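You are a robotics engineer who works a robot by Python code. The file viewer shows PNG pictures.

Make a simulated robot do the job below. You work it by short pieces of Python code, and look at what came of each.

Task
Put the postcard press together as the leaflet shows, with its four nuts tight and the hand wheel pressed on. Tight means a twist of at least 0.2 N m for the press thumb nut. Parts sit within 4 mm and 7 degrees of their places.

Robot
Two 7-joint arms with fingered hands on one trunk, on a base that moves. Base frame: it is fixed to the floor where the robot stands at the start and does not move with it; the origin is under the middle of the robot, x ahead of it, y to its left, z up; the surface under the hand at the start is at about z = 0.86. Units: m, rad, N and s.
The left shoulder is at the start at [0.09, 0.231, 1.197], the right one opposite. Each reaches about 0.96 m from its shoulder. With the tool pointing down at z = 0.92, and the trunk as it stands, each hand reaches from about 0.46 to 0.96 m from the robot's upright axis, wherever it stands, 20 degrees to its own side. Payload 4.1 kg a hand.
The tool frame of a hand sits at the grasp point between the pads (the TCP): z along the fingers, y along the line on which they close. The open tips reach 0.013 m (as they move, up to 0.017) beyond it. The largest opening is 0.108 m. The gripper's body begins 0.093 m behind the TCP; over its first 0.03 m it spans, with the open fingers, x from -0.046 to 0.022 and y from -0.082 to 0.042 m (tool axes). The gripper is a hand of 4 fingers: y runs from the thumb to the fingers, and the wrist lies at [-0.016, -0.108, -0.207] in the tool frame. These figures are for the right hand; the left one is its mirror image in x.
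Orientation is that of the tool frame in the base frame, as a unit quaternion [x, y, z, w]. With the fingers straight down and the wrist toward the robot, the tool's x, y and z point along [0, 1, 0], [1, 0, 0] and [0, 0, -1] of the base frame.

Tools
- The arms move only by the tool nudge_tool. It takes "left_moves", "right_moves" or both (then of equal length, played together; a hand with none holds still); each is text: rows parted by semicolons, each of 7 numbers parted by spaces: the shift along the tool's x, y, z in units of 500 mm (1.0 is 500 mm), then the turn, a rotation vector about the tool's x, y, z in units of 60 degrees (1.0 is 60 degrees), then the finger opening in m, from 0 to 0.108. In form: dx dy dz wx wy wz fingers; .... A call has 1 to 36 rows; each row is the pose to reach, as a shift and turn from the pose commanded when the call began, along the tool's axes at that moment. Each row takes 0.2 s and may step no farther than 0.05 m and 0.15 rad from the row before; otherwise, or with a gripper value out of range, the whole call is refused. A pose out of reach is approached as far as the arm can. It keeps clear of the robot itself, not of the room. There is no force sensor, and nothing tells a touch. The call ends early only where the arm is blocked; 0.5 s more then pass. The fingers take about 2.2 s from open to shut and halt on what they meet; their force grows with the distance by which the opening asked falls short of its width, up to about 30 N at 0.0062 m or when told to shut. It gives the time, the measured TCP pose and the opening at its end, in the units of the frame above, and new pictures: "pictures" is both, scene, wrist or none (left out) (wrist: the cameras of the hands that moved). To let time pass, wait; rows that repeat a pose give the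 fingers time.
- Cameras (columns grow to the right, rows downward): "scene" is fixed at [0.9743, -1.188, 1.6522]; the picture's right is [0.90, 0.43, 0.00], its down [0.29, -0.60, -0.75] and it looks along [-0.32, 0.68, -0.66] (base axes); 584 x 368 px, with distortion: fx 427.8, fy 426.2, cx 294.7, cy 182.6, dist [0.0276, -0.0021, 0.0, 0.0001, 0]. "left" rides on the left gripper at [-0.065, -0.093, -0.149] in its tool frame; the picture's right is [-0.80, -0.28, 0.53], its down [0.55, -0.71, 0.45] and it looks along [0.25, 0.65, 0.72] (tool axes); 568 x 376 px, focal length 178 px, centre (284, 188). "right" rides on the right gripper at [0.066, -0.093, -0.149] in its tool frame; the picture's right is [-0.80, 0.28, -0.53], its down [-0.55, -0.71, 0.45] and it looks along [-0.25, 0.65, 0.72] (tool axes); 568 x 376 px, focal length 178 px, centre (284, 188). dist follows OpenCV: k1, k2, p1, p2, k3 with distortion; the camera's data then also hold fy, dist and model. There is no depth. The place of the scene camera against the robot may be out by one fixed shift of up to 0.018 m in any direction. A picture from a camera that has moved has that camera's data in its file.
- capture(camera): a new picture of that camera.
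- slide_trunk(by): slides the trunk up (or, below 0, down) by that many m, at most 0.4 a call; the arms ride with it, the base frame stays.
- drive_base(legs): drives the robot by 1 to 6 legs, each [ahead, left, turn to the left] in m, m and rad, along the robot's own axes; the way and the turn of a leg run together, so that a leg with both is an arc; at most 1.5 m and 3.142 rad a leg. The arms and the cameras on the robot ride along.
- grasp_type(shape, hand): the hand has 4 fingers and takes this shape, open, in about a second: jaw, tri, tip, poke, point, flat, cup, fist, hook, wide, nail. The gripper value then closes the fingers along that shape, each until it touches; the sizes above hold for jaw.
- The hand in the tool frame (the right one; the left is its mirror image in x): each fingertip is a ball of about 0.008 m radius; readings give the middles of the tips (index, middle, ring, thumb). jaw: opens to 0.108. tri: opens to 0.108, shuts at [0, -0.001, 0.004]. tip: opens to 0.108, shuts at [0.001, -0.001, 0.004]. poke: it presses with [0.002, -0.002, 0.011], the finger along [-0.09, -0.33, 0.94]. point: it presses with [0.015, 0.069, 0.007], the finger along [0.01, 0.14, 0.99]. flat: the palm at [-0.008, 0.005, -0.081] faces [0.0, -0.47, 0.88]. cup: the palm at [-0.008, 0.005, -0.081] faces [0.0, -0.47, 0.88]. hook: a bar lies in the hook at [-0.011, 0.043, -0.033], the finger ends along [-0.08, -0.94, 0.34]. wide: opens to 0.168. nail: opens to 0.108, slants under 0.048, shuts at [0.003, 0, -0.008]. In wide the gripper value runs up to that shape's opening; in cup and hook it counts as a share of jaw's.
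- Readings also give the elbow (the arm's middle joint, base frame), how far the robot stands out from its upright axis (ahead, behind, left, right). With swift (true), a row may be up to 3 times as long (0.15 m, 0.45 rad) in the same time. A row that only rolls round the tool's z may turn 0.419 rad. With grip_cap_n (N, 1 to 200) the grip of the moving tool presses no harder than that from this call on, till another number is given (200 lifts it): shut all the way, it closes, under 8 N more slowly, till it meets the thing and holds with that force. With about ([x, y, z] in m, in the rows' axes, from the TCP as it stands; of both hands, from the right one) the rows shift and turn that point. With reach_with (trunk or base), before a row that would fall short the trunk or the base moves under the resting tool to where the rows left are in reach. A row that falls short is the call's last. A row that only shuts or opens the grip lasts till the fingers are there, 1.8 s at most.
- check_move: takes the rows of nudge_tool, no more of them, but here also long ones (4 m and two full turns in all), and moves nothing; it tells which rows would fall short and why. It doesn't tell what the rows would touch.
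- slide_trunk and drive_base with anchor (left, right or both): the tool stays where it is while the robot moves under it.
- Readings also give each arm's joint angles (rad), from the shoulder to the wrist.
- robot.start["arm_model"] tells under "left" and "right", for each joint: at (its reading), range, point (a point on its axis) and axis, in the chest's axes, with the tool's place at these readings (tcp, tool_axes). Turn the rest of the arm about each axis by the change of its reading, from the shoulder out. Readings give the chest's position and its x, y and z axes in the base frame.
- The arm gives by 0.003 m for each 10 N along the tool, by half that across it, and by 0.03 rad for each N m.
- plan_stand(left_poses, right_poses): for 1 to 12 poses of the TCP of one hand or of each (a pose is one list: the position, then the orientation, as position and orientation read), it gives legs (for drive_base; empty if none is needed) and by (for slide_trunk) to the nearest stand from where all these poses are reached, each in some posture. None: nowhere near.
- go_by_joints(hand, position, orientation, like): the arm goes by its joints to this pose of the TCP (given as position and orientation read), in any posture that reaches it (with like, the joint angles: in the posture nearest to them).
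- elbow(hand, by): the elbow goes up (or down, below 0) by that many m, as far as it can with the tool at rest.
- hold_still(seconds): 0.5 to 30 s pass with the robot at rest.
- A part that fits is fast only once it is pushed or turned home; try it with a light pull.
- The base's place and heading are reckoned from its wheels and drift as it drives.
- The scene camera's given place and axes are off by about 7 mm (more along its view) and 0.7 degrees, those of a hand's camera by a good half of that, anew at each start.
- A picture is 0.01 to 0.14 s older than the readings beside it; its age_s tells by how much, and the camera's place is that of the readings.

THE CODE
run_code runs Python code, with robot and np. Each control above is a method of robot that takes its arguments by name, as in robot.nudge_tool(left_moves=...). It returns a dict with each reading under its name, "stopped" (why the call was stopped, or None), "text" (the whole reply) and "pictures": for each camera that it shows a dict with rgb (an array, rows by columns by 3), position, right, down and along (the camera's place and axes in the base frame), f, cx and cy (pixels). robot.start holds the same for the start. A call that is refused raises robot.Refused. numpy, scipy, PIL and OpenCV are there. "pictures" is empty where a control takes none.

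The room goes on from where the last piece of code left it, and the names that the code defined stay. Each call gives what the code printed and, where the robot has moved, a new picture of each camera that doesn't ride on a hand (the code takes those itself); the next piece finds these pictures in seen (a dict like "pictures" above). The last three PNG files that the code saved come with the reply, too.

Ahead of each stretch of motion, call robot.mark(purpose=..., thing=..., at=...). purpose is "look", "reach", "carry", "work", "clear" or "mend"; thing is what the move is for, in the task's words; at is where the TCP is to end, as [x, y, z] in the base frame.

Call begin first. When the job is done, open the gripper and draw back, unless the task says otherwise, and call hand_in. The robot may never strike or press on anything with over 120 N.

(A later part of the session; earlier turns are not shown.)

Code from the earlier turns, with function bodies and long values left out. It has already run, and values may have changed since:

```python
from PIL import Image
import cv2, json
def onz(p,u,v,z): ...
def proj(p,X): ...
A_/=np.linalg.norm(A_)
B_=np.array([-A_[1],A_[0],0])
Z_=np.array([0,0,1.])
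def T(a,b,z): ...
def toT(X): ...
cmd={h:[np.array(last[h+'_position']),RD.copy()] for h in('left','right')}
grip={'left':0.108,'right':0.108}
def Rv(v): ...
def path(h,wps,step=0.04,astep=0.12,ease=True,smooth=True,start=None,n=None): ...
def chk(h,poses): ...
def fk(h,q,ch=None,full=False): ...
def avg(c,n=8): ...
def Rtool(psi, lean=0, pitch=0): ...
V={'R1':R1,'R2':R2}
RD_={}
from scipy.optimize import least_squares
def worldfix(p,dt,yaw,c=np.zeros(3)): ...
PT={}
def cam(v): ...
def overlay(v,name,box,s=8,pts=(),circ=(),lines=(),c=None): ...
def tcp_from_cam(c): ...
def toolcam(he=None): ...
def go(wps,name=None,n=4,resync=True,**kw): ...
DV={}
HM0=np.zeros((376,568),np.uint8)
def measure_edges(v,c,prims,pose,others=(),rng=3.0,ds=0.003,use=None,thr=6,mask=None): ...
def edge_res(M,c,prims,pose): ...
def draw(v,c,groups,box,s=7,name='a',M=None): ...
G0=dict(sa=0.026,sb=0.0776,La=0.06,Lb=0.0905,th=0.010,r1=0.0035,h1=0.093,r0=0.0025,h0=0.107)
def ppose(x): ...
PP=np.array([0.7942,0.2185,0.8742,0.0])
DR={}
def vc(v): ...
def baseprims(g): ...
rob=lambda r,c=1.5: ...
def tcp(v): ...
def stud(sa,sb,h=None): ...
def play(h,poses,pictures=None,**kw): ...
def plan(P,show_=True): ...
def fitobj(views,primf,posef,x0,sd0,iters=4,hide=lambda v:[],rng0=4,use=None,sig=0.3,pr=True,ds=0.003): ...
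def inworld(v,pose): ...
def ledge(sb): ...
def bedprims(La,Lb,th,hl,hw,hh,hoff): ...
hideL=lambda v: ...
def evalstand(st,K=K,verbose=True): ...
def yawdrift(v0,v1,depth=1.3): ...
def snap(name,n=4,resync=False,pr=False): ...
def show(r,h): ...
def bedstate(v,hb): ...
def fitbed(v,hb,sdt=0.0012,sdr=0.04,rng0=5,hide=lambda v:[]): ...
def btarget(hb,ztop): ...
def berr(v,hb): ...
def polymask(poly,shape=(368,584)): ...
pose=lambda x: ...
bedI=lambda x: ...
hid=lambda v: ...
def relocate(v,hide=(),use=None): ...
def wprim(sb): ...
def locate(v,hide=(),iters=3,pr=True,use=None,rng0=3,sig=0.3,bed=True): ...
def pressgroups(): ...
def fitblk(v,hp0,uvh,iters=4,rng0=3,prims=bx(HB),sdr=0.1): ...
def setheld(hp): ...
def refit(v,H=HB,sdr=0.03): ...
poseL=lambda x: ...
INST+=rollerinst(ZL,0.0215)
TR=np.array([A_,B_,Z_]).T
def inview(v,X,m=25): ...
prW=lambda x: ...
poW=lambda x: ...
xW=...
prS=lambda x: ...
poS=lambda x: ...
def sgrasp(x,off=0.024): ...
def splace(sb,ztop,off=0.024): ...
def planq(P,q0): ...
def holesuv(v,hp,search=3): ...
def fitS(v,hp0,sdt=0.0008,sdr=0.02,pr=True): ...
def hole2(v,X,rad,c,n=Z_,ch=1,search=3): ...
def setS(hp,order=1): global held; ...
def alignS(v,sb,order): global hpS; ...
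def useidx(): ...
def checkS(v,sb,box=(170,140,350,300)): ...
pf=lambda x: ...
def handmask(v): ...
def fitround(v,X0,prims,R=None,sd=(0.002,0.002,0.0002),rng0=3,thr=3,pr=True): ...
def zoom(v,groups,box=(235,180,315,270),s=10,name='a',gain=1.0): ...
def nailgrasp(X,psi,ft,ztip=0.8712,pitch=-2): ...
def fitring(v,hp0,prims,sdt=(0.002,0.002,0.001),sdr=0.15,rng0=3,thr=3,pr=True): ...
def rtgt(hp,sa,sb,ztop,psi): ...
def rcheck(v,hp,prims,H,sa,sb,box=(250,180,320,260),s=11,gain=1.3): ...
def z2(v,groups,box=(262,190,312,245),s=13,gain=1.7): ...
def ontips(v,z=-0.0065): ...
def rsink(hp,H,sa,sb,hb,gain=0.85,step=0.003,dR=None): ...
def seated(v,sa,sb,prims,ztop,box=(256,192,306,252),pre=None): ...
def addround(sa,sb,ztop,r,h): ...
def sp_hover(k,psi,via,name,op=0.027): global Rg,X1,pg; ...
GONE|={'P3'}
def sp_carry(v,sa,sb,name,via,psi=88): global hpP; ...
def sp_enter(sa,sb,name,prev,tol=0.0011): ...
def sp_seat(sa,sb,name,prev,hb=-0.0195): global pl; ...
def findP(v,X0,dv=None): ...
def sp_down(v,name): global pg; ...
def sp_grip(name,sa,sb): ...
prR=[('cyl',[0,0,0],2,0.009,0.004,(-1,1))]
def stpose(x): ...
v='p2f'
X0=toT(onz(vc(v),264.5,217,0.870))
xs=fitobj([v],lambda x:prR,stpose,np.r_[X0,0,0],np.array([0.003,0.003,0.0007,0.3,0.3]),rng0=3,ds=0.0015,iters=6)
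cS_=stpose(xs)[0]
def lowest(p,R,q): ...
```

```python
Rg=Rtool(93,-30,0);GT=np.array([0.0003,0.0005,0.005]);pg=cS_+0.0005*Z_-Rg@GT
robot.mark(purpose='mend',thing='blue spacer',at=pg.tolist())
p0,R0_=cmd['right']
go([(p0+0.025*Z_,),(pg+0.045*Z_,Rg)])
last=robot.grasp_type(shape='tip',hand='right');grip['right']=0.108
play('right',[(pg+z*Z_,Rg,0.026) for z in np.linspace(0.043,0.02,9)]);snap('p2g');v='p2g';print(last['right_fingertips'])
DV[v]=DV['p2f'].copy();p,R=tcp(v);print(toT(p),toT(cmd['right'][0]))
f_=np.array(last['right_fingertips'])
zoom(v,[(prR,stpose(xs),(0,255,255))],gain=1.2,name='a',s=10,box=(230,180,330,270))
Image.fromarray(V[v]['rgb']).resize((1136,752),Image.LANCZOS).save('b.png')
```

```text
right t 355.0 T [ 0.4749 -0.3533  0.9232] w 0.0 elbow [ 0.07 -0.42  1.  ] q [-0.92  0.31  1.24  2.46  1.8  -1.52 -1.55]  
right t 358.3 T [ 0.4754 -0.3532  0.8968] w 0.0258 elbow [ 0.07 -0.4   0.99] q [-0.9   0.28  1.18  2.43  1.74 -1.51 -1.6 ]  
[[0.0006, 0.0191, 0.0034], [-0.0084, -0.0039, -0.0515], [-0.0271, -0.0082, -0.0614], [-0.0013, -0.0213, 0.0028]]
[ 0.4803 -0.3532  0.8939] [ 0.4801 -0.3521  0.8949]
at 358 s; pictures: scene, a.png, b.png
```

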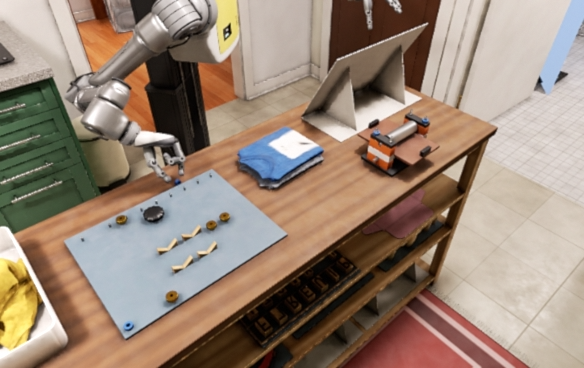

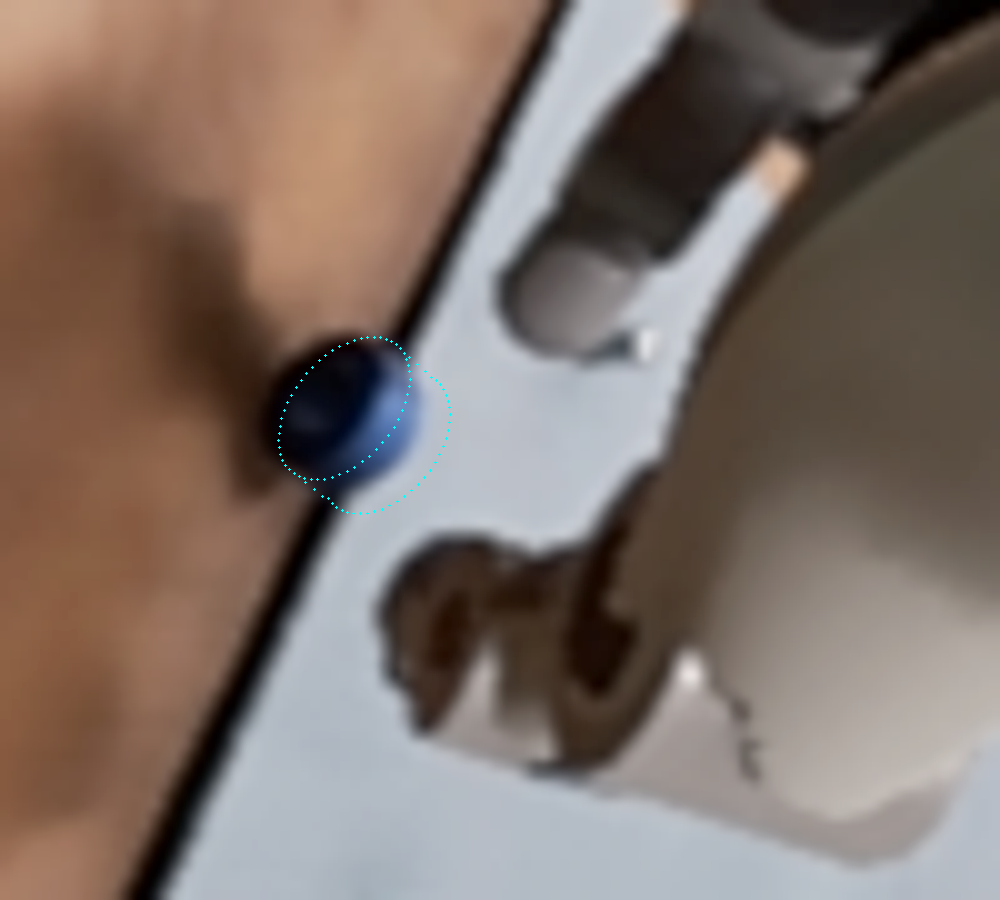

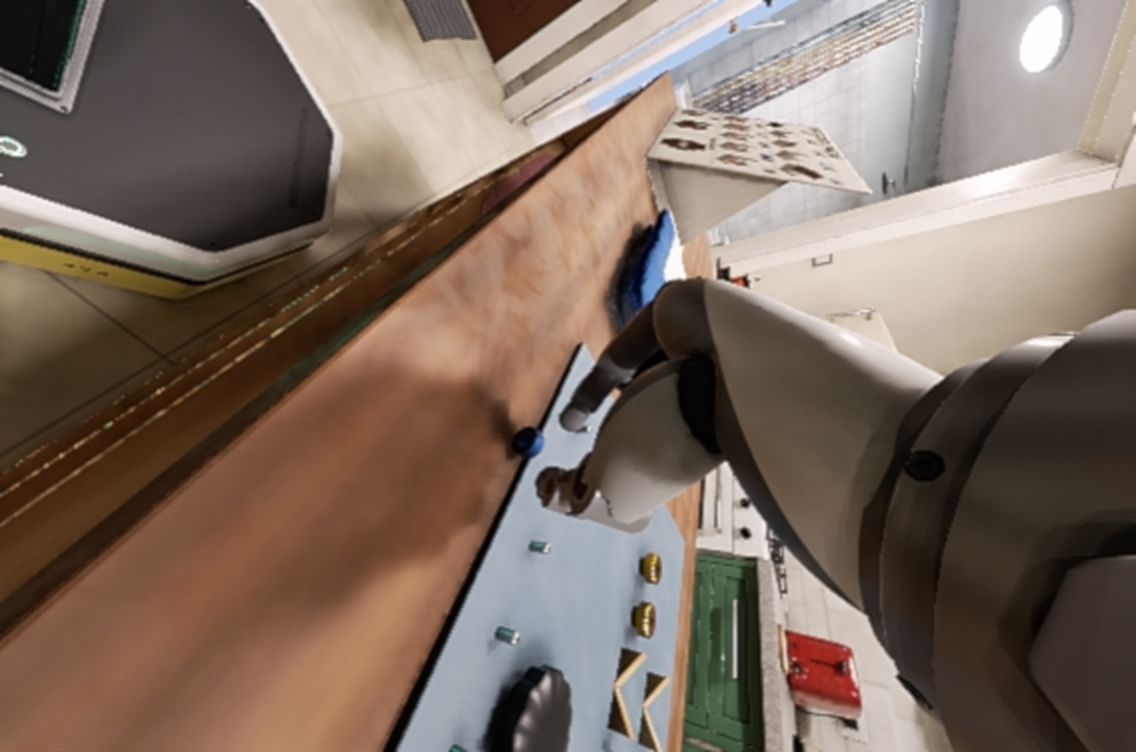

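```python
def trayprims(x):
    # x: near-left corner a,b, top z, yaw, La, Lb, thickness, peg a, first peg b, pitch, peg height, peg radius (mat frame at the near-left corner)
    return [('box',[x[4]/2,-x[5]/2,-x[6]/2],np.array([x[4]/2,x[5]/2,x[6]/2]))]+[('cyl',[x[7],x[8]-i*x[9],x[10]/2],2,x[11],x[10]/2,(1,)) for i in range(8)]
traypose=lambda x:(T(*x[:3]),TR@Rv([0,0,x[3]]))
xT0=np.array([0.4906,-0.2436,0.865,0.012,0.339,0.417,0.004,0.031,-0.021,0.0418,0.011,0.0025])
xT=fitobj(['g9h','g9a','g11h','g11b','g10h','g10a','g8h','g8b'],trayprims,traypose,xT0,np.array([.002,.002,.002,.02,.004,.004,.002,.002,.003,.0005,.002,.001]),rng0=3,ds=0.004,iters=4,hide=lambda v:[(prW(xW),poW(xW))]);print(xT)
def matloc(v,dv0=None,hide=(),pr=True):
    prims=trayprims(xT);po=traypose(xT);d0=T(0.002,-0.0015,-0.0005) if dv0 is None else dv0;x=d0.copy();cf=lambda x:worldfix(cam(v),x,0)
    for it in range(4):
        M=measure_edges(v,cf(x),prims,po,others=list(hide),rng=4 if it<2 else 1.6,ds=0.002)
        M=[(i,S,u,n,w*(0.35 if i==0 else 1)) for i,S,u,n,w in M]
        s=least_squares(lambda x:np.r_[rob(edge_res(M,cf(x),prims,po)/0.3)*0.4,(x-d0)/np.array([0.002,0.002,0.001])],x,x_scale=1e-3);x=s.x
    DV[v]=x;DR.pop(v,None)
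    if pr: print(v,'shift',(toT(x)*1000).round(2),'sd',(np.sqrt(np.diag(np.linalg.inv(s.jac.T@s.jac)))*1000).round(2),sum(len(m[1]) for m in M if m[0]>0))
for v in ('p2f','p2g'): matloc(v,hide=[(prR,stpose(xs))])
V['S17']=avg('scene',8)
xs=fitobj(['p2f','p2g'],lambda x:prR,stpose,xs,np.array([0.003,0.003,0.002,0.3,0.1]),rng0=3,ds=0.0015,iters=6);print(xs)
Image.fromarray(np.hstack([zoom(v,[(prR,stpose(xs),(0,255,255)),(trayprims(xT),traypose(xT),(0,255,0))],gain=1.2,name=None,s=7,box=(230,180,330,290)) for v in ('p2f','p2g')])).save('a.png')
```

```text
sd [0.05 0.07 0.06 0.21 0.15 0.12 0.08 0.07 0.15 0.03 0.14 0.05] {'g9h': (350, 0.19), 'g9a': (349, 0.14), 'g11h': (551, 0.13), 'g11b': (524, 0.15), 'g10h': (344, 0.15), 'g10a': (293, 0.16), 'g8h': (227, 0.18), 'g8b': (215, 0.1)}
[ 0.4901 -0.2434  0.8648  0.0106  0.3387  0.4179  0.0001  0.0295 -0.0224  0.0418  0.0115  0.0021]
p2f shift [ 2.45 -1.83 -1.4 ] sd [0.3  0.23 0.48] 31
p2g shift [ 3.34 -1.75  0.24] sd [0.62 0.27 0.51] 27
sd [ 0.28  0.3   0.45 24.45 17.15] {'p2f': (92, 0.18), 'p2g': (90, 0.22)}
[ 0.4826 -0.3497  0.8659  0.1593 -0.0739]
at 358 s; pictures: a.png
```

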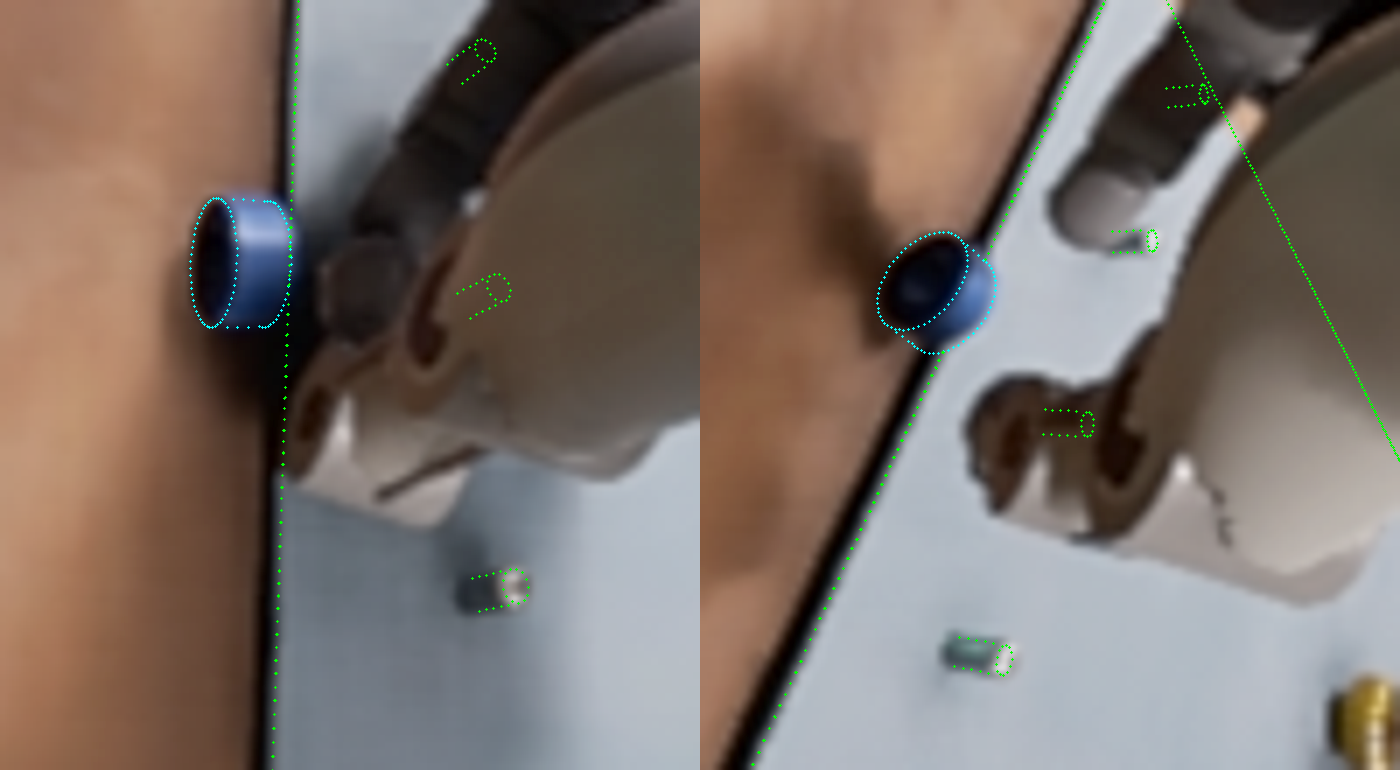

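```python
vs=['g9h','g9a','g11h','g11b','g10h','g10a','g8h','g8b']
def trayprims(x):
    return [('box',[x[4]/2,-x[5]/2,-x[6]/2],np.array([x[4]/2,x[5]/2,x[6]/2]))]+[('cyl',[x[7],x[8]-i*x[9],x[10]/2],2,x[11],x[10]/2,(1,)) for i in range(8)]
xT[6]=0.0045
xT=fitobj(vs,trayprims,traypose,xT,np.array([.002,.002,.002,.02,.004,.004,.0002,.002,.003,.0005,.002,.001]),rng0=1.5,ds=0.004,iters=3,hide=lambda v:[(prW(xW),poW(xW))]);print(xT)
def joint(views,xs0,sdz):
    x=np.r_[xs0,np.concatenate([DV[v] for v in views])];x0=np.r_[xs0,np.tile(T(0.0025,-0.0018,-0.0005),len(views))];sd=np.r_[0.003,0.003,sdz,0.3,0.05,np.tile([0.002,0.002,0.0012],len(views))]
    cf=lambda x,i:worldfix(cam(views[i]),x[5+3*i:8+3*i],0);tp=(trayprims(xT),traypose(xT))
    for it in range(4):
        Ms=[measure_edges(v,cf(x,i),prR,stpose(x),rng=2.5 if it<2 else 1.5,ds=0.0015) for i,v in enumerate(views)]
        Mt=[[(j,S,u,n,w*(0.4 if j==0 else 1)) for j,S,u,n,w in measure_edges(v,cf(x,i),*tp,others=[(prR,stpose(x)),(prW(xW),poW(xW))],rng=1.6,ds=0.002)] for i,v in enumerate(views)]
        s=least_squares(lambda x:np.r_[np.concatenate([np.r_[rob(edge_res(Ms[i],cf(x,i),prR,stpose(x))/0.3)*0.4,rob(edge_res(Mt[i],cf(x,i),*tp)/0.3)*0.4] for i in range(len(views))]),(x-x0)/sd],x,x_scale=1e-3);x=s.x
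    print('cost',round(s.cost,1),x[:5],[toT(x[5+3*i:8+3*i]*1000).round(1) for i in range(len(views))]);return x
for z0,sdz in ((0.867,0.003),(0.8695,0.0002)):
    x=joint(['p2f','p2g'],np.r_[0.4822,-0.351,z0,0.16,0.0],sdz)
    p,R=tcp_from_cam(worldfix(cam('p2g'),x[8:11],0)) if False else (None,None)
DV['p2f'],DV['p2g']=x[5:8],x[8:11];xs=x[:5];p,R=tcp('p2g');print(toT(p),R.T@(stpose(xs)[0]-p)*1000)
Image.fromarray(np.hstack([zoom(v,[(prR,stpose(xs),(0,255,255)),(trayprims(xT),traypose(xT),(0,255,0))],gain=1.2,name=None,s=7,box=(230,180,330,290)) for v in ('p2f','p2g')])).save('a.png')
zoom('S17',[(prR,stpose(xs),(0,255,255)),(trayprims(xT),traypose(xT),(0,255,0))],gain=1.2,name='b',s=20,box=(160,166,200,200));0
```

```text
sd [0.06 0.09 0.07 0.26 0.18 0.17 0.18 0.08 0.16 0.03 0.14 0.05] {'g9h': (257, 0.15), 'g9a': (251, 0.17), 'g11h': (468, 0.19), 'g11b': (439, 0.25), 'g10h': (317, 0.16), 'g10a': (270, 0.23), 'g8h': (139, 0.18), 'g8b': (130, 0.09)}
[ 0.4901 -0.2434  0.8648  0.0107  0.339   0.4179  0.0045  0.0295 -0.0224  0.0418  0.0116  0.0021]
cost 31.3 [ 0.4832 -0.3495  0.8657  0.1525 -0.0614] [array([ 3. , -1.9, -1.3]), array([ 3.9, -1.6,  0.2])]
cost 42.4 [ 0.4811 -0.3514  0.8693  0.1331 -0.0759] [array([ 2.6, -2. , -1.2]), array([ 4.4, -1.2,  0.2])]
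[ 0.4812 -0.3523  0.8947] [12.6663  0.9806 21.9667]
at 358 s; pictures: a.png, b.png
```

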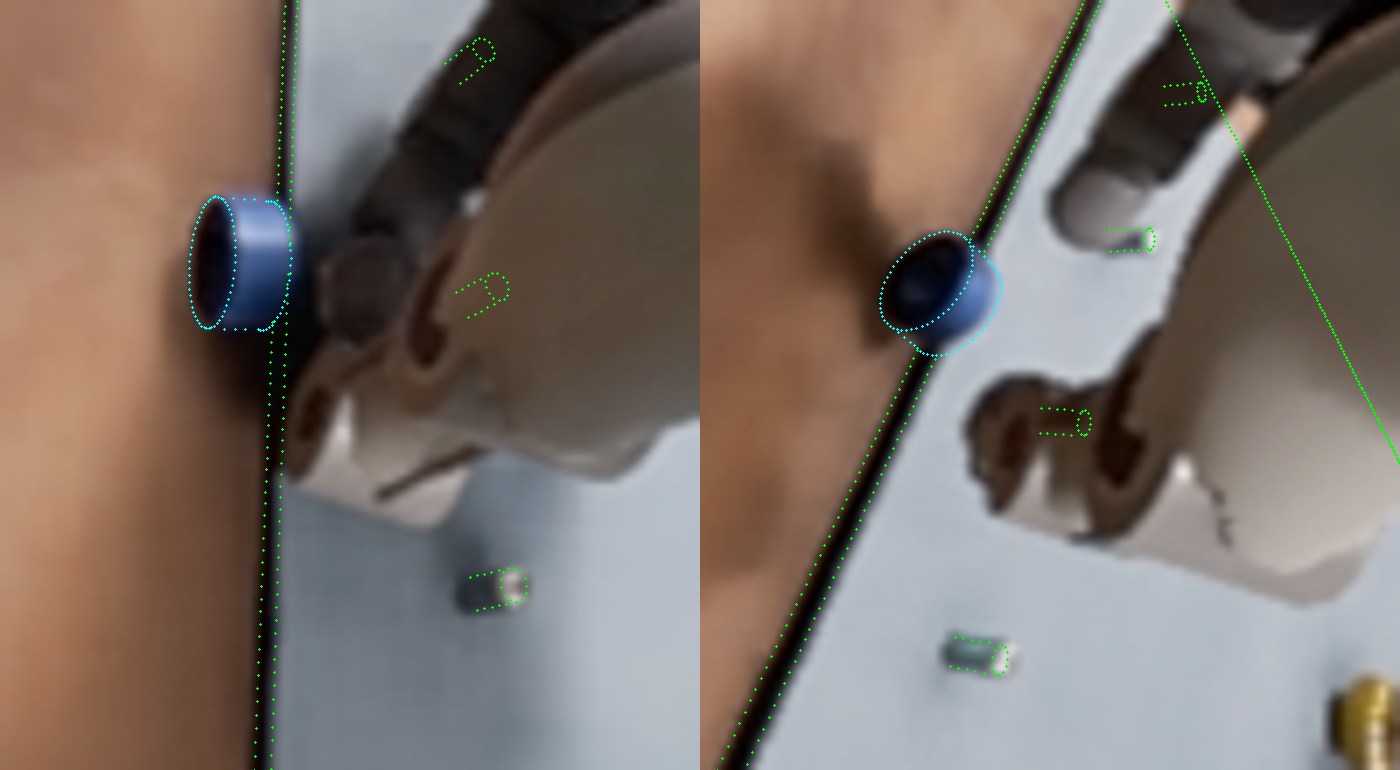

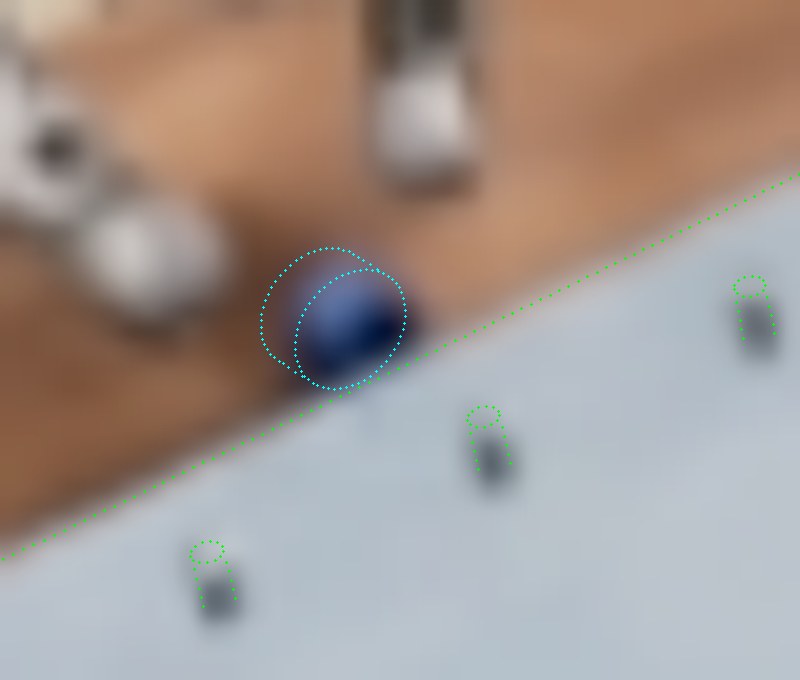

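```python
x=joint(['p2f','p2g'],np.r_[0.4828,-0.350,0.8668,0.16,-0.03],0.0005);DV['p2f'],DV['p2g']=x[5:8],x[8:11];xs=x[:5];cS_=stpose(xs)[0]
pg=np.r_[cS_[:2],0.8675]-0.0005*A_-Rg@GT
p,R=tcp('p2g');cmd['right'][0]=0.1*cmd['right'][0]+0.9*p;p0=cmd['right'][0]
play('right',[(np.r_[pg[:2],z],Rg,0.026) for z in np.linspace(p0[2],pg[2],6)[1:]]);snap('p2i');v='p2i';print(last['right_fingertips'])
matloc(v,DV['p2g'],hide=[(prR,stpose(xs))]);p,R=tcp(v);f_=np.array(last['right_fingertips']);print(toT(p),toT(pg),'spacer in tool',R.T@(cS_-p)*1000,'tips',toT(p+f_[[0,3]]@R.T))
a=zoom(v,[(prR,stpose(xs),(0,255,255)),(trayprims(xT),traypose(xT),(0,255,0))],gain=1.4,name=None,s=12,box=(255,190,305,250))
b=overlay(v,None,(255,190,305,250),12,c=vc(v),lines=[[p+R@f_[0],p+R@f_[3]]],circ=[(p+R@f_[i],0.0064) for i in (0,3)]);b=(255*(b/255.)**(1/1.4)).astype(np.uint8)
Image.fromarray(np.hstack([a,b])).save('a.png')
V['S18']=avg('scene',8);Image.fromarray(overlay('S18',None,(160,166,200,200),20,c=vc('S18'))).save('b.png')
```

```text
cost 32.1 [ 0.4828 -0.3499  0.8664  0.1523 -0.0701] [array([ 2.9, -1.9, -1.3]), array([ 4. , -1.5,  0.3])]
right t 359.7 T [ 0.4739 -0.3517  0.8744] w 0.0277 elbow [ 0.07 -0.39  0.97] q [-0.87  0.24  1.14  2.41  1.68 -1.52 -1.65]  
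[[-0.0002, 0.0206, 0.0037], [-0.0088, -0.0041, -0.0507], [-0.0267, -0.0079, -0.0597], [-0.0007, -0.0223, 0.0026]]
p2i shift [ 4.17 -0.81 -1.34] sd [0.73 0.28 0.46] 27
[ 0.4799 -0.3502  0.8724] [ 0.4801 -0.3505  0.872 ] spacer in tool [0.4925 0.144  6.6551] tips [[ 0.4808 -0.3295  0.8693]
 [ 0.483  -0.3723  0.8705]]
at 360 s; pictures: scene, a.png, b.png
```

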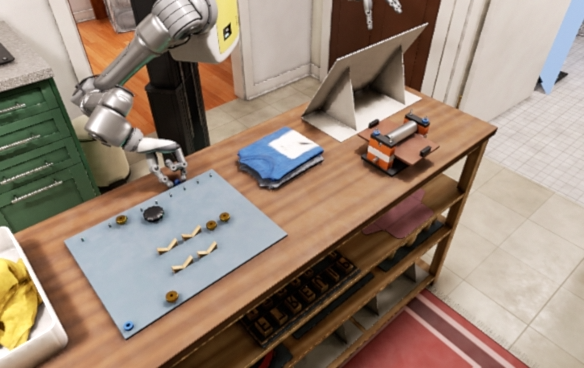

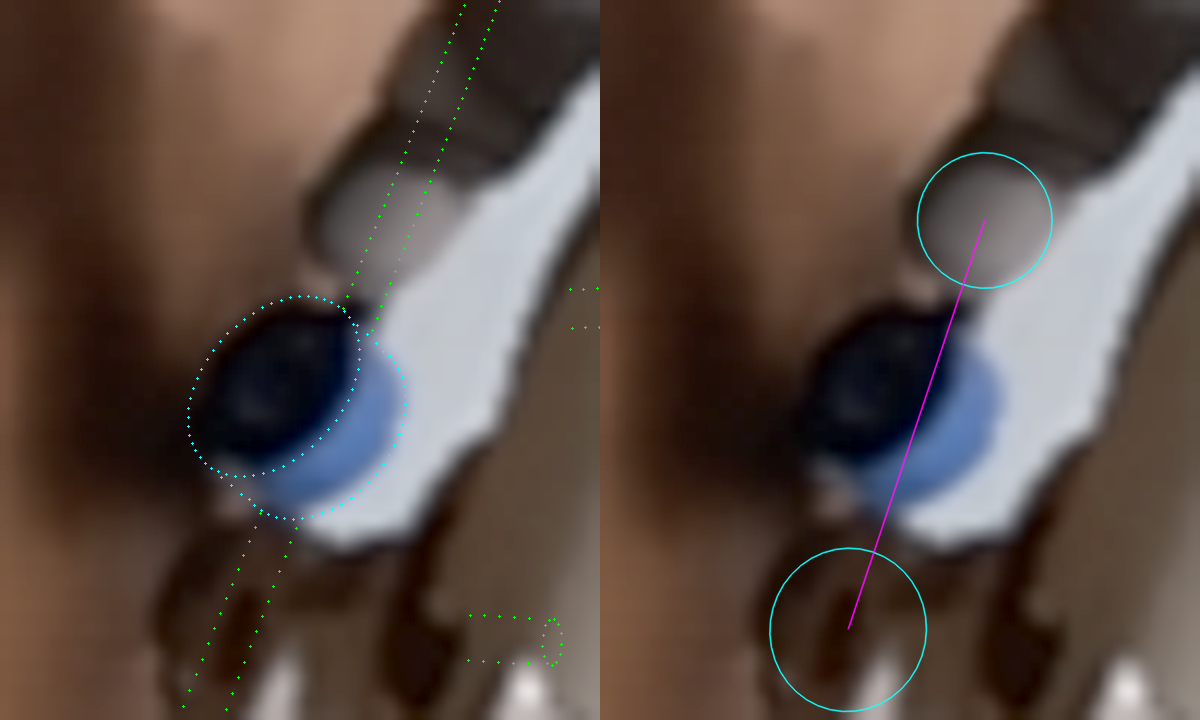

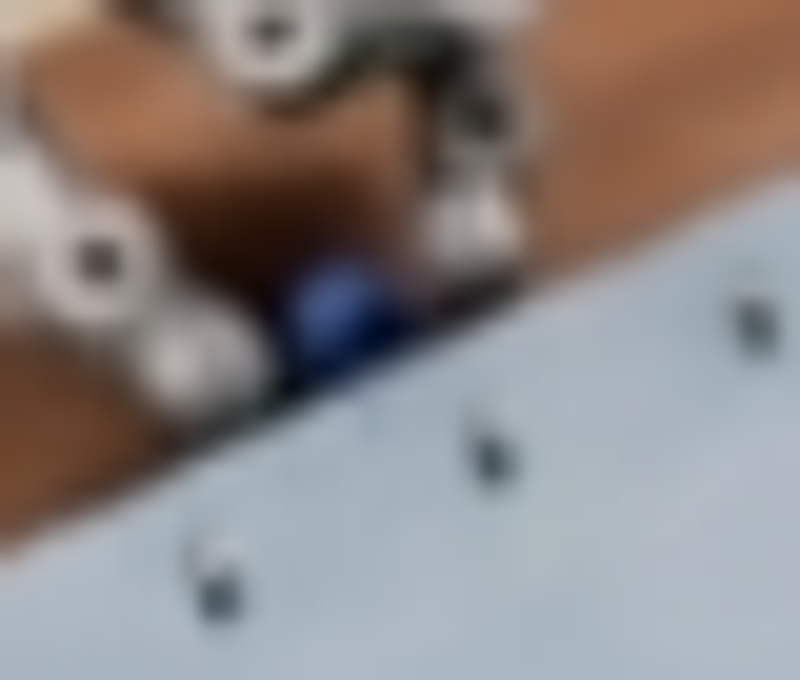

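```python
z0=last['right_position'][2];p0,R0_=cmd['right']
play('right',[(p0-z*Z_+0.0003*A_,R0_,0.026) for z in (0.002,0.0038)]);snap('p2j');v='p2j';print(last['right_fingertips'],last['right_position'][2]-z0)
def stand_check(v,prev,S):
    matloc(v,DV[prev],hide=[(prR,stpose(xs))]);p,R=tcp(v);f_=np.array(last['right_fingertips']);print(toT(p),'spacer in tool',R.T@(cS_-p)*1000,'tips',toT(p+f_[[0,3]]@R.T))
    b=overlay(v,None,(255,190,305,250),12,c=vc(v),lines=[[p+R@f_[0],p+R@f_[3]]]);b=(255*(b/255.)**(1/1.5)).astype(np.uint8)
    V[S]=avg('scene',8);Image.fromarray(np.hstack([b,overlay(S,None,(160,164,200,200),20,c=vc(S))])).save('a.png')
stand_check(v,'p2i','S19')
```

```text
right t 360.3 T [ 0.4735 -0.3508  0.8729] w 0.0252 elbow [ 0.07 -0.39  0.97] q [-0.87  0.23  1.14  2.41  1.68 -1.52 -1.65]  
[[0.0006, 0.0186, 0.0045], [-0.0088, -0.0041, -0.0507], [-0.0267, -0.0079, -0.0597], [-0.001, -0.0222, 0.0039]] -0.0014999999999999458
p2j shift [ 4.51 -2.21 -1.57] sd [0.76 0.29 0.46] 24
[ 0.4793 -0.3496  0.8699] spacer in tool [-1.2307 -0.4531  4.734 ] tips [[ 0.48   -0.3309  0.8656]
 [ 0.4834 -0.3716  0.867 ]]
at 360 s; pictures: scene, a.png
```

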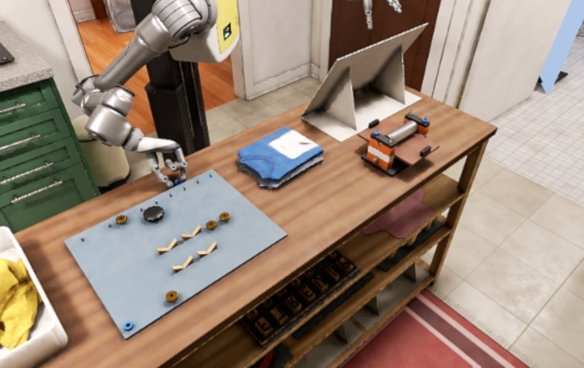

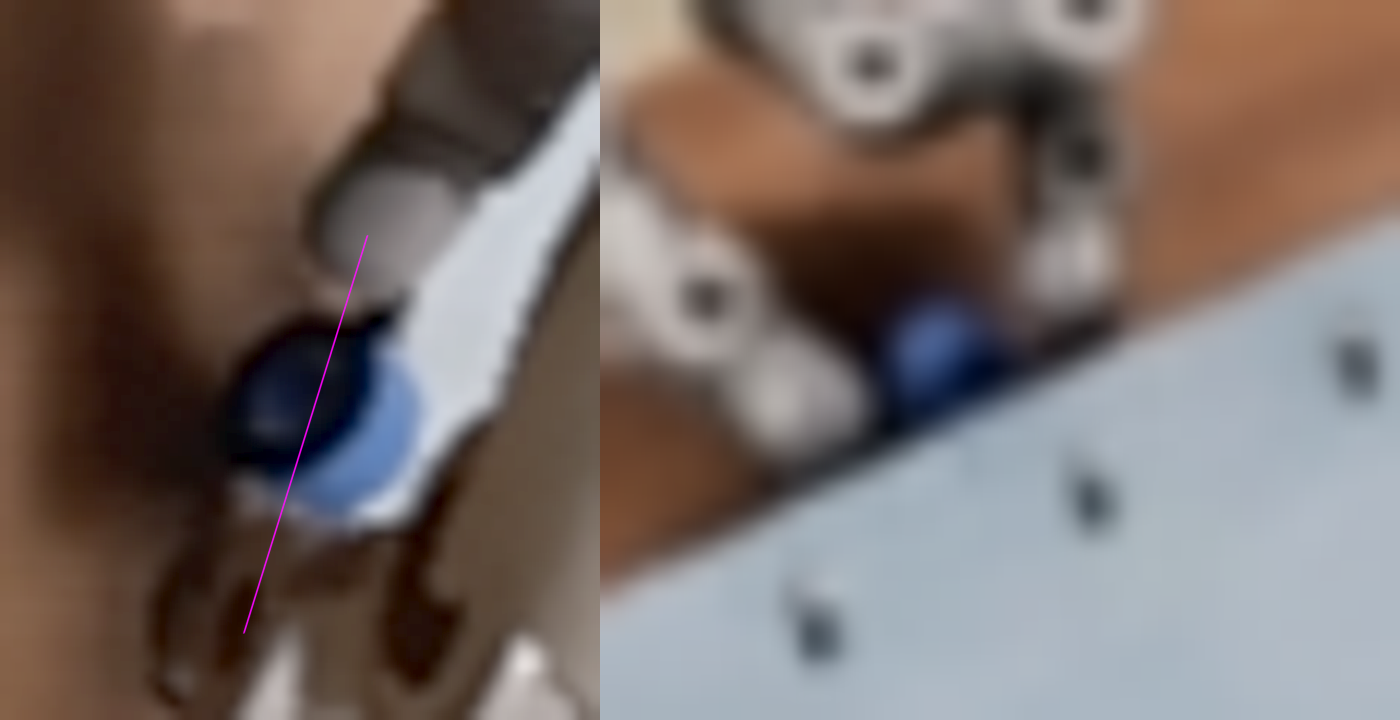

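```python
p,R=tcp('p2j');f_=np.array(last['right_fingertips']);cS=dict(vc('S19'));cS['cx']=cS['cx']+0.3;cS['cy']=cS['cy']+0.1
a=overlay('S19',None,(164,170,196,194),32,c=cS,circ=[(p+R@f_[i],0.007) for i in (0,3)])
b=draw('S19',cS,[(prR,stpose(xs),(0,255,255)),(trayprims(xT),traypose(xT),(0,255,0))],(164,170,196,194),32,None)
m=(b!=overlay('S19',None,(164,170,196,194),32,c=cS)).any(2);a[m]=b[m]
Image.fromarray(a).save('a.png')
```

```text
at 360 s; pictures: a.png
```

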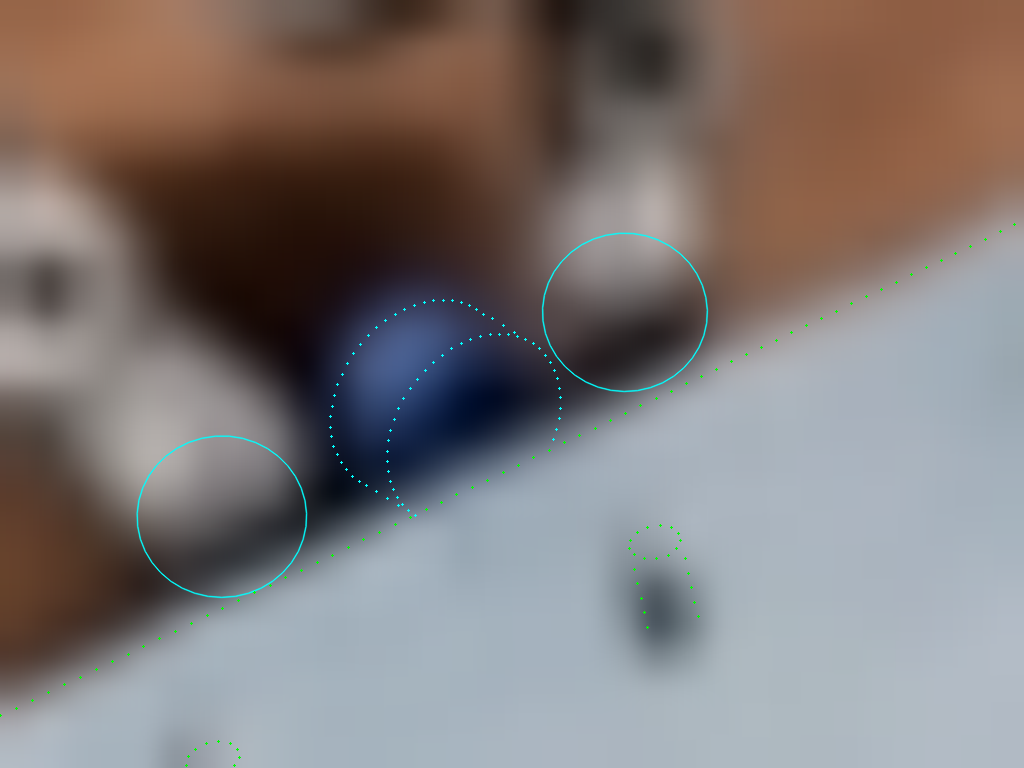

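```python
p0,R0_=cmd['right'];p1=p0+0.001*Z_
play('right',[(p1,R0_,0.026),(p1,R0_,0.0),(p1,R0_,0.0),(p1,R0_,0.0)],grip_cap_n=2.5);print(last['right_fingertips']);snap('p2k');ims=['p2k']
ft=np.array(last['right_fingertips'])
if 0.024<ft[0,1]-ft[3,1]<0.033:
    play('right',[(p1+z*Z_,R0_,0.0) for z in (0.005,0.011,0.016)],grip_cap_n=2);print(last['right_fingertips']);snap('p2l')
    last=robot.hold_still(seconds=3);print(last['right_fingertips'],last['right_width']);snap('p2m');ims+=['p2l','p2m']
Image.fromarray(np.hstack([zoom(v,[],gain=1.7,name=None,s=12,box=(260,196,302,246)) for v in ims])).save('a.png')
```

```text
right t 361.5 T [ 0.4745 -0.3504  0.8741] w 0.0079 elbow [ 0.06 -0.39  0.97] q [-0.87  0.24  1.14  2.41  1.68 -1.52 -1.65]  
[[-0.0001, 0.0145, 0.0047], [-0.0088, -0.0041, -0.0507], [-0.0267, -0.0079, -0.0597], [0.0009, -0.0139, 0.0047]]
right t 362.5 T [ 0.4748 -0.3518  0.8874] w 0.0099 elbow [ 0.07 -0.4   0.98] q [-0.88  0.26  1.16  2.43  1.71 -1.52 -1.62]  
[[-0.0001, 0.0145, 0.0047], [-0.0083, -0.0039, -0.0548], [-0.0275, -0.0071, -0.064], [0.0009, -0.0139, 0.0047]]
[[-0.0001, 0.0145, 0.0047], [-0.0083, -0.0039, -0.0548], [-0.0275, -0.0071, -0.064], [0.0009, -0.0139, 0.0047]] 0.0099
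at 366 s; pictures: scene, a.png
```

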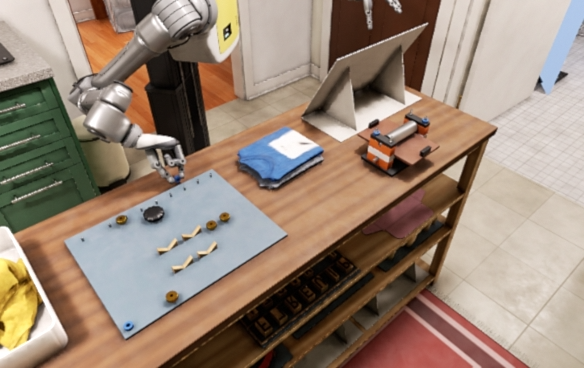

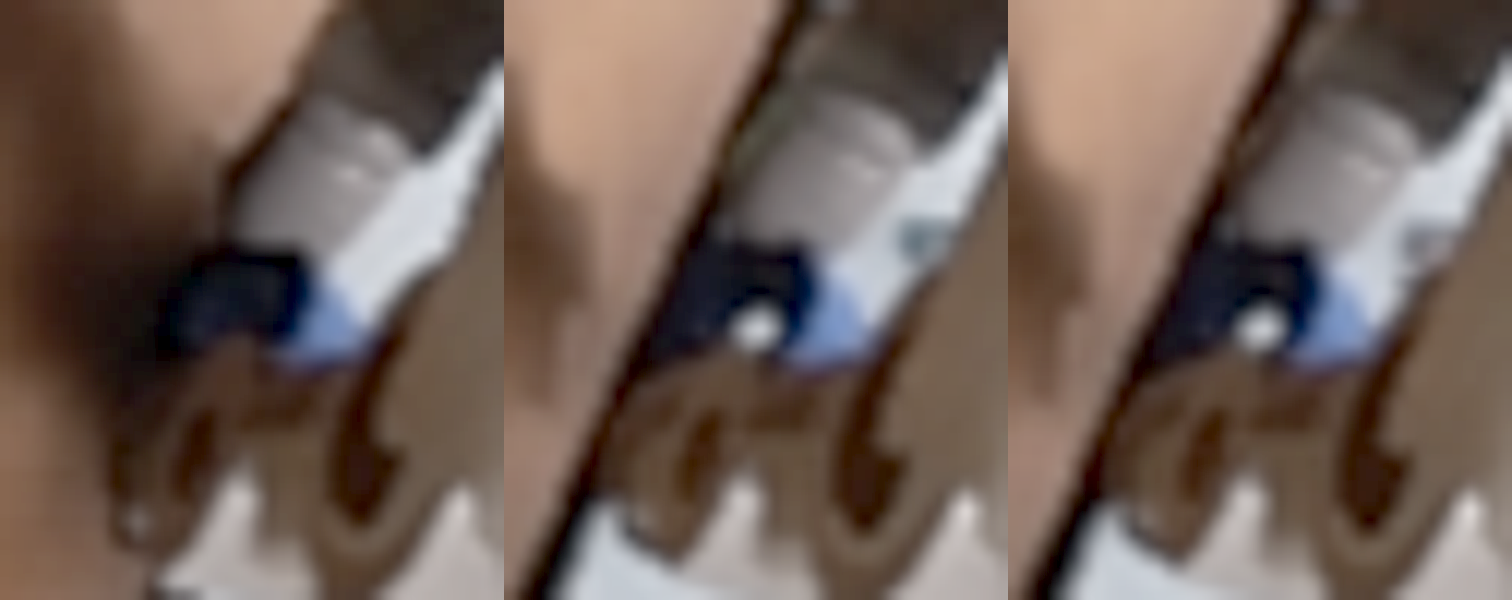

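```python
GONE|={'P2'}
HPt=0.008;prP8=[('cyl',[0,0,-HPt/2],2,0.009,HPt/2,(-1,1)),('cyl',[0,0,0.0001],2,0.004,0.00005,(1,))]
up=np.array([np.cos(np.radians(27)),-0.03,-np.sin(np.radians(27))]);up/=np.linalg.norm(up);e2=np.cross(up,[0,1,0]);e2/=np.linalg.norm(e2)
R0h=np.array([e2,np.cross(up,e2),up]).T
_hm1=handmask
def handmask(v):
    if v in RD_ and RD_[v][0]['right_shape']=='tip':
        m=HM0.copy();tc=toolcam();tips=np.array(RD_[v][0]['right_fingertips']);u3=proj(tc,tips[3])
        cv2.fillPoly(m,[np.array([u3+[-12,0],u3+[-6,-6],u3+[3,-10],u3+[6,-7],u3+[16,-8],(320,215),(325,285),u3+[-10,30]]).astype(np.int32)],1);return m
    return _hm1(v)
hpP=fitring('p2m',(np.array([-0.0006,0.0008,0.0056])+0.004*up,R0h),prP8,sdt=(0.001,0.0007,0.001),sdr=0.06,thr=3,rng0=2)
zoom('p2m',[(prP8,inworld('p2m',hpP),(0,255,255))],gain=1.7,name='b',s=16,box=(260,196,302,246))
Rt=Rtool(25,62,0);u_=Rt@hpP[1][:,2];Rt=Rv(np.cross(u_,Z_))@Rt;cb=hpP[0]-HPt*hpP[1][:,2];pt=stud(1,-1)+0.009*Z_-Rt@cb
print(toT(Rt[:,2]),toT(pt))
p0,R0_=cmd['right']
w=[(p0+0.03*Z_+0.015*A_,),(T(0.60,-0.30,0.97),Rtool(80,-5,0)),(T(0.76,-0.10,1.0),Rtool(50,35,0)),(pt+0.016*Z_-0.04*B_,Rt),(pt+0.006*Z_,Rt),(pt,Rt)]
P=path('right',w,step=0.036,astep=0.11);Q=plan(P+path('right',[(pt-0.03*Z_,Rt)],start=(pt,Rt)));print(np.array([toT(fk('right',q,None,True)[2][3]) for q in Q[::3]]).round(2));chk('right',P);0
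```

```text
in hand mm [3.17 0.17 4.36] up [ 0.867 -0.005 -0.499] sd [ 0.4  0.5  0.7 48.2 35.1] 55 0.41
[-0.3682  0.7845 -0.499 ] [0.8205 0.1366 0.9973]
rows 23 err 0.0 end q [ 0.31  0.9  -0.06  1.7   1.43 -0.83  0.74] min margin [0.29 0.72 1.39 0.09 1.01 0.46 1.44] j6 -1.55 -0.83 j2max 1.2 elbow end [ 0.54 -0.29  1.  ] min elbow z 0.982 leaf 0.194
[[ 0.08 -0.41  0.98]
 [ 0.19 -0.47  1.02]
 [ 0.31 -0.49  1.05]
 [ 0.4  -0.47  1.07]
 [ 0.47 -0.43  1.08]
 [ 0.51 -0.38  1.06]
 [ 0.53 -0.33  1.03]
 [ 0.54 -0.29  1.01]]
every row is in reach
right fingertips at the last pose, as now bent (base frame): [[0.818, -0.203, 0.997], [0.8, -0.26, 1.02], [0.798, -0.277, 1.009], [0.789, -0.204, 0.998]]
at 366 s; pictures: scene, b.png
```

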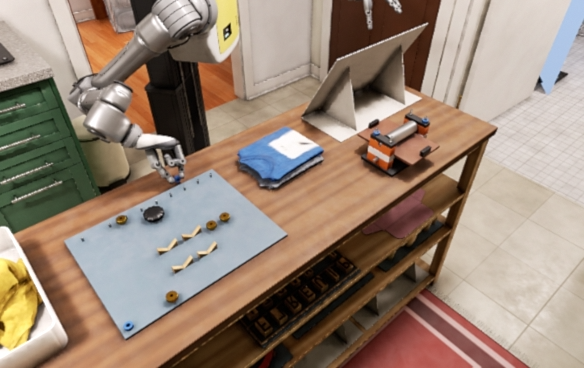

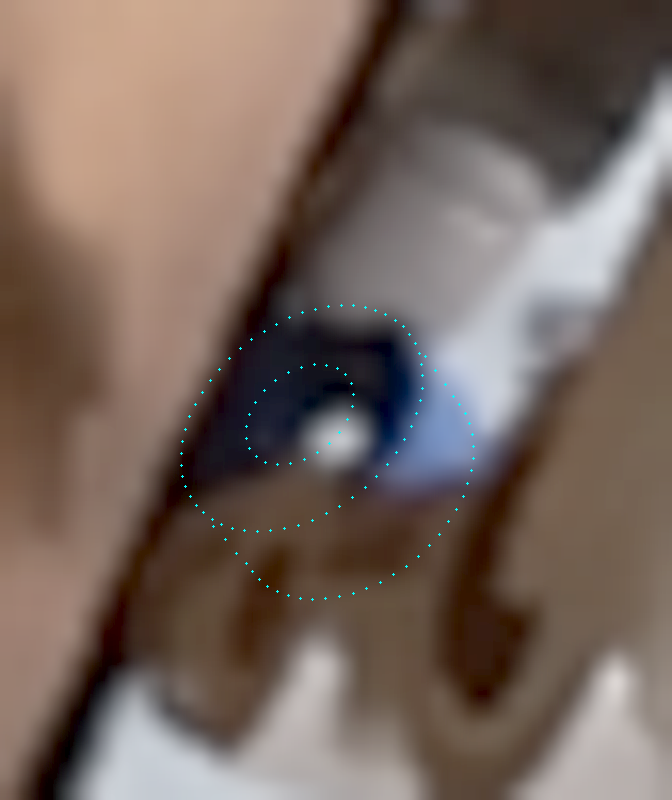

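```python
robot.mark(purpose='carry',thing='blue spacer',at=(pt-0.029*Z_).tolist())
play('right',P);snap('q2a');v='q2a';print(last['right_fingertips'])
DV[v]=T(0.001,-0.002,-0.0007);locate(v,use=useidx(),rng0=4)
h=fitring(v,hpP,prP8,sdt=(0.001,0.0007,0.001),sdr=0.08,thr=3,rng0=2)
rcheck(v,h,prP8,HPt,1,-1,box=(250,192,306,256),s=12,gain=1.3)
zoom(v,[(baseprims(G0)+INST,ppose(PP),(0,255,0))],name='b',s=4,box=(130,120,370,330))
V['S20']=avg('scene',8);zoom('S20',[(baseprims(G0)+INST,ppose(PP),(0,255,0)),(prP8,inworld(v,h),(0,255,255))],name='c',s=20,box=(365,110,410,155));0
```

```text
right t 370.9 T [0.8184 0.1323 0.9998] w 0.0107 elbow [ 0.55 -0.3   1.01] q [ 0.3   0.96 -0.05  1.78  1.43 -0.83  0.84]  
[[0.0004, 0.0145, 0.0052], [-0.0083, -0.0039, -0.0548], [-0.0275, -0.0071, -0.064], [0.0004, -0.0148, 0.0036]]
q2a shift [ 0.09 -2.98 -2.37] sd [0.27 0.39 0.41] n 266 85 med 0.22 0.36
 in hand mm [2.7  0.34 4.17] up [ 0.861  0.028 -0.508] sd [ 0.3  0.5  0.7 48.4 32.5] 75 0.36
 bottom-tip mm [-1.36 -2.63  8.36] up [0.032 0.003 0.999]
at 371 s; pictures: scene, a.png, b.png, c.png
```

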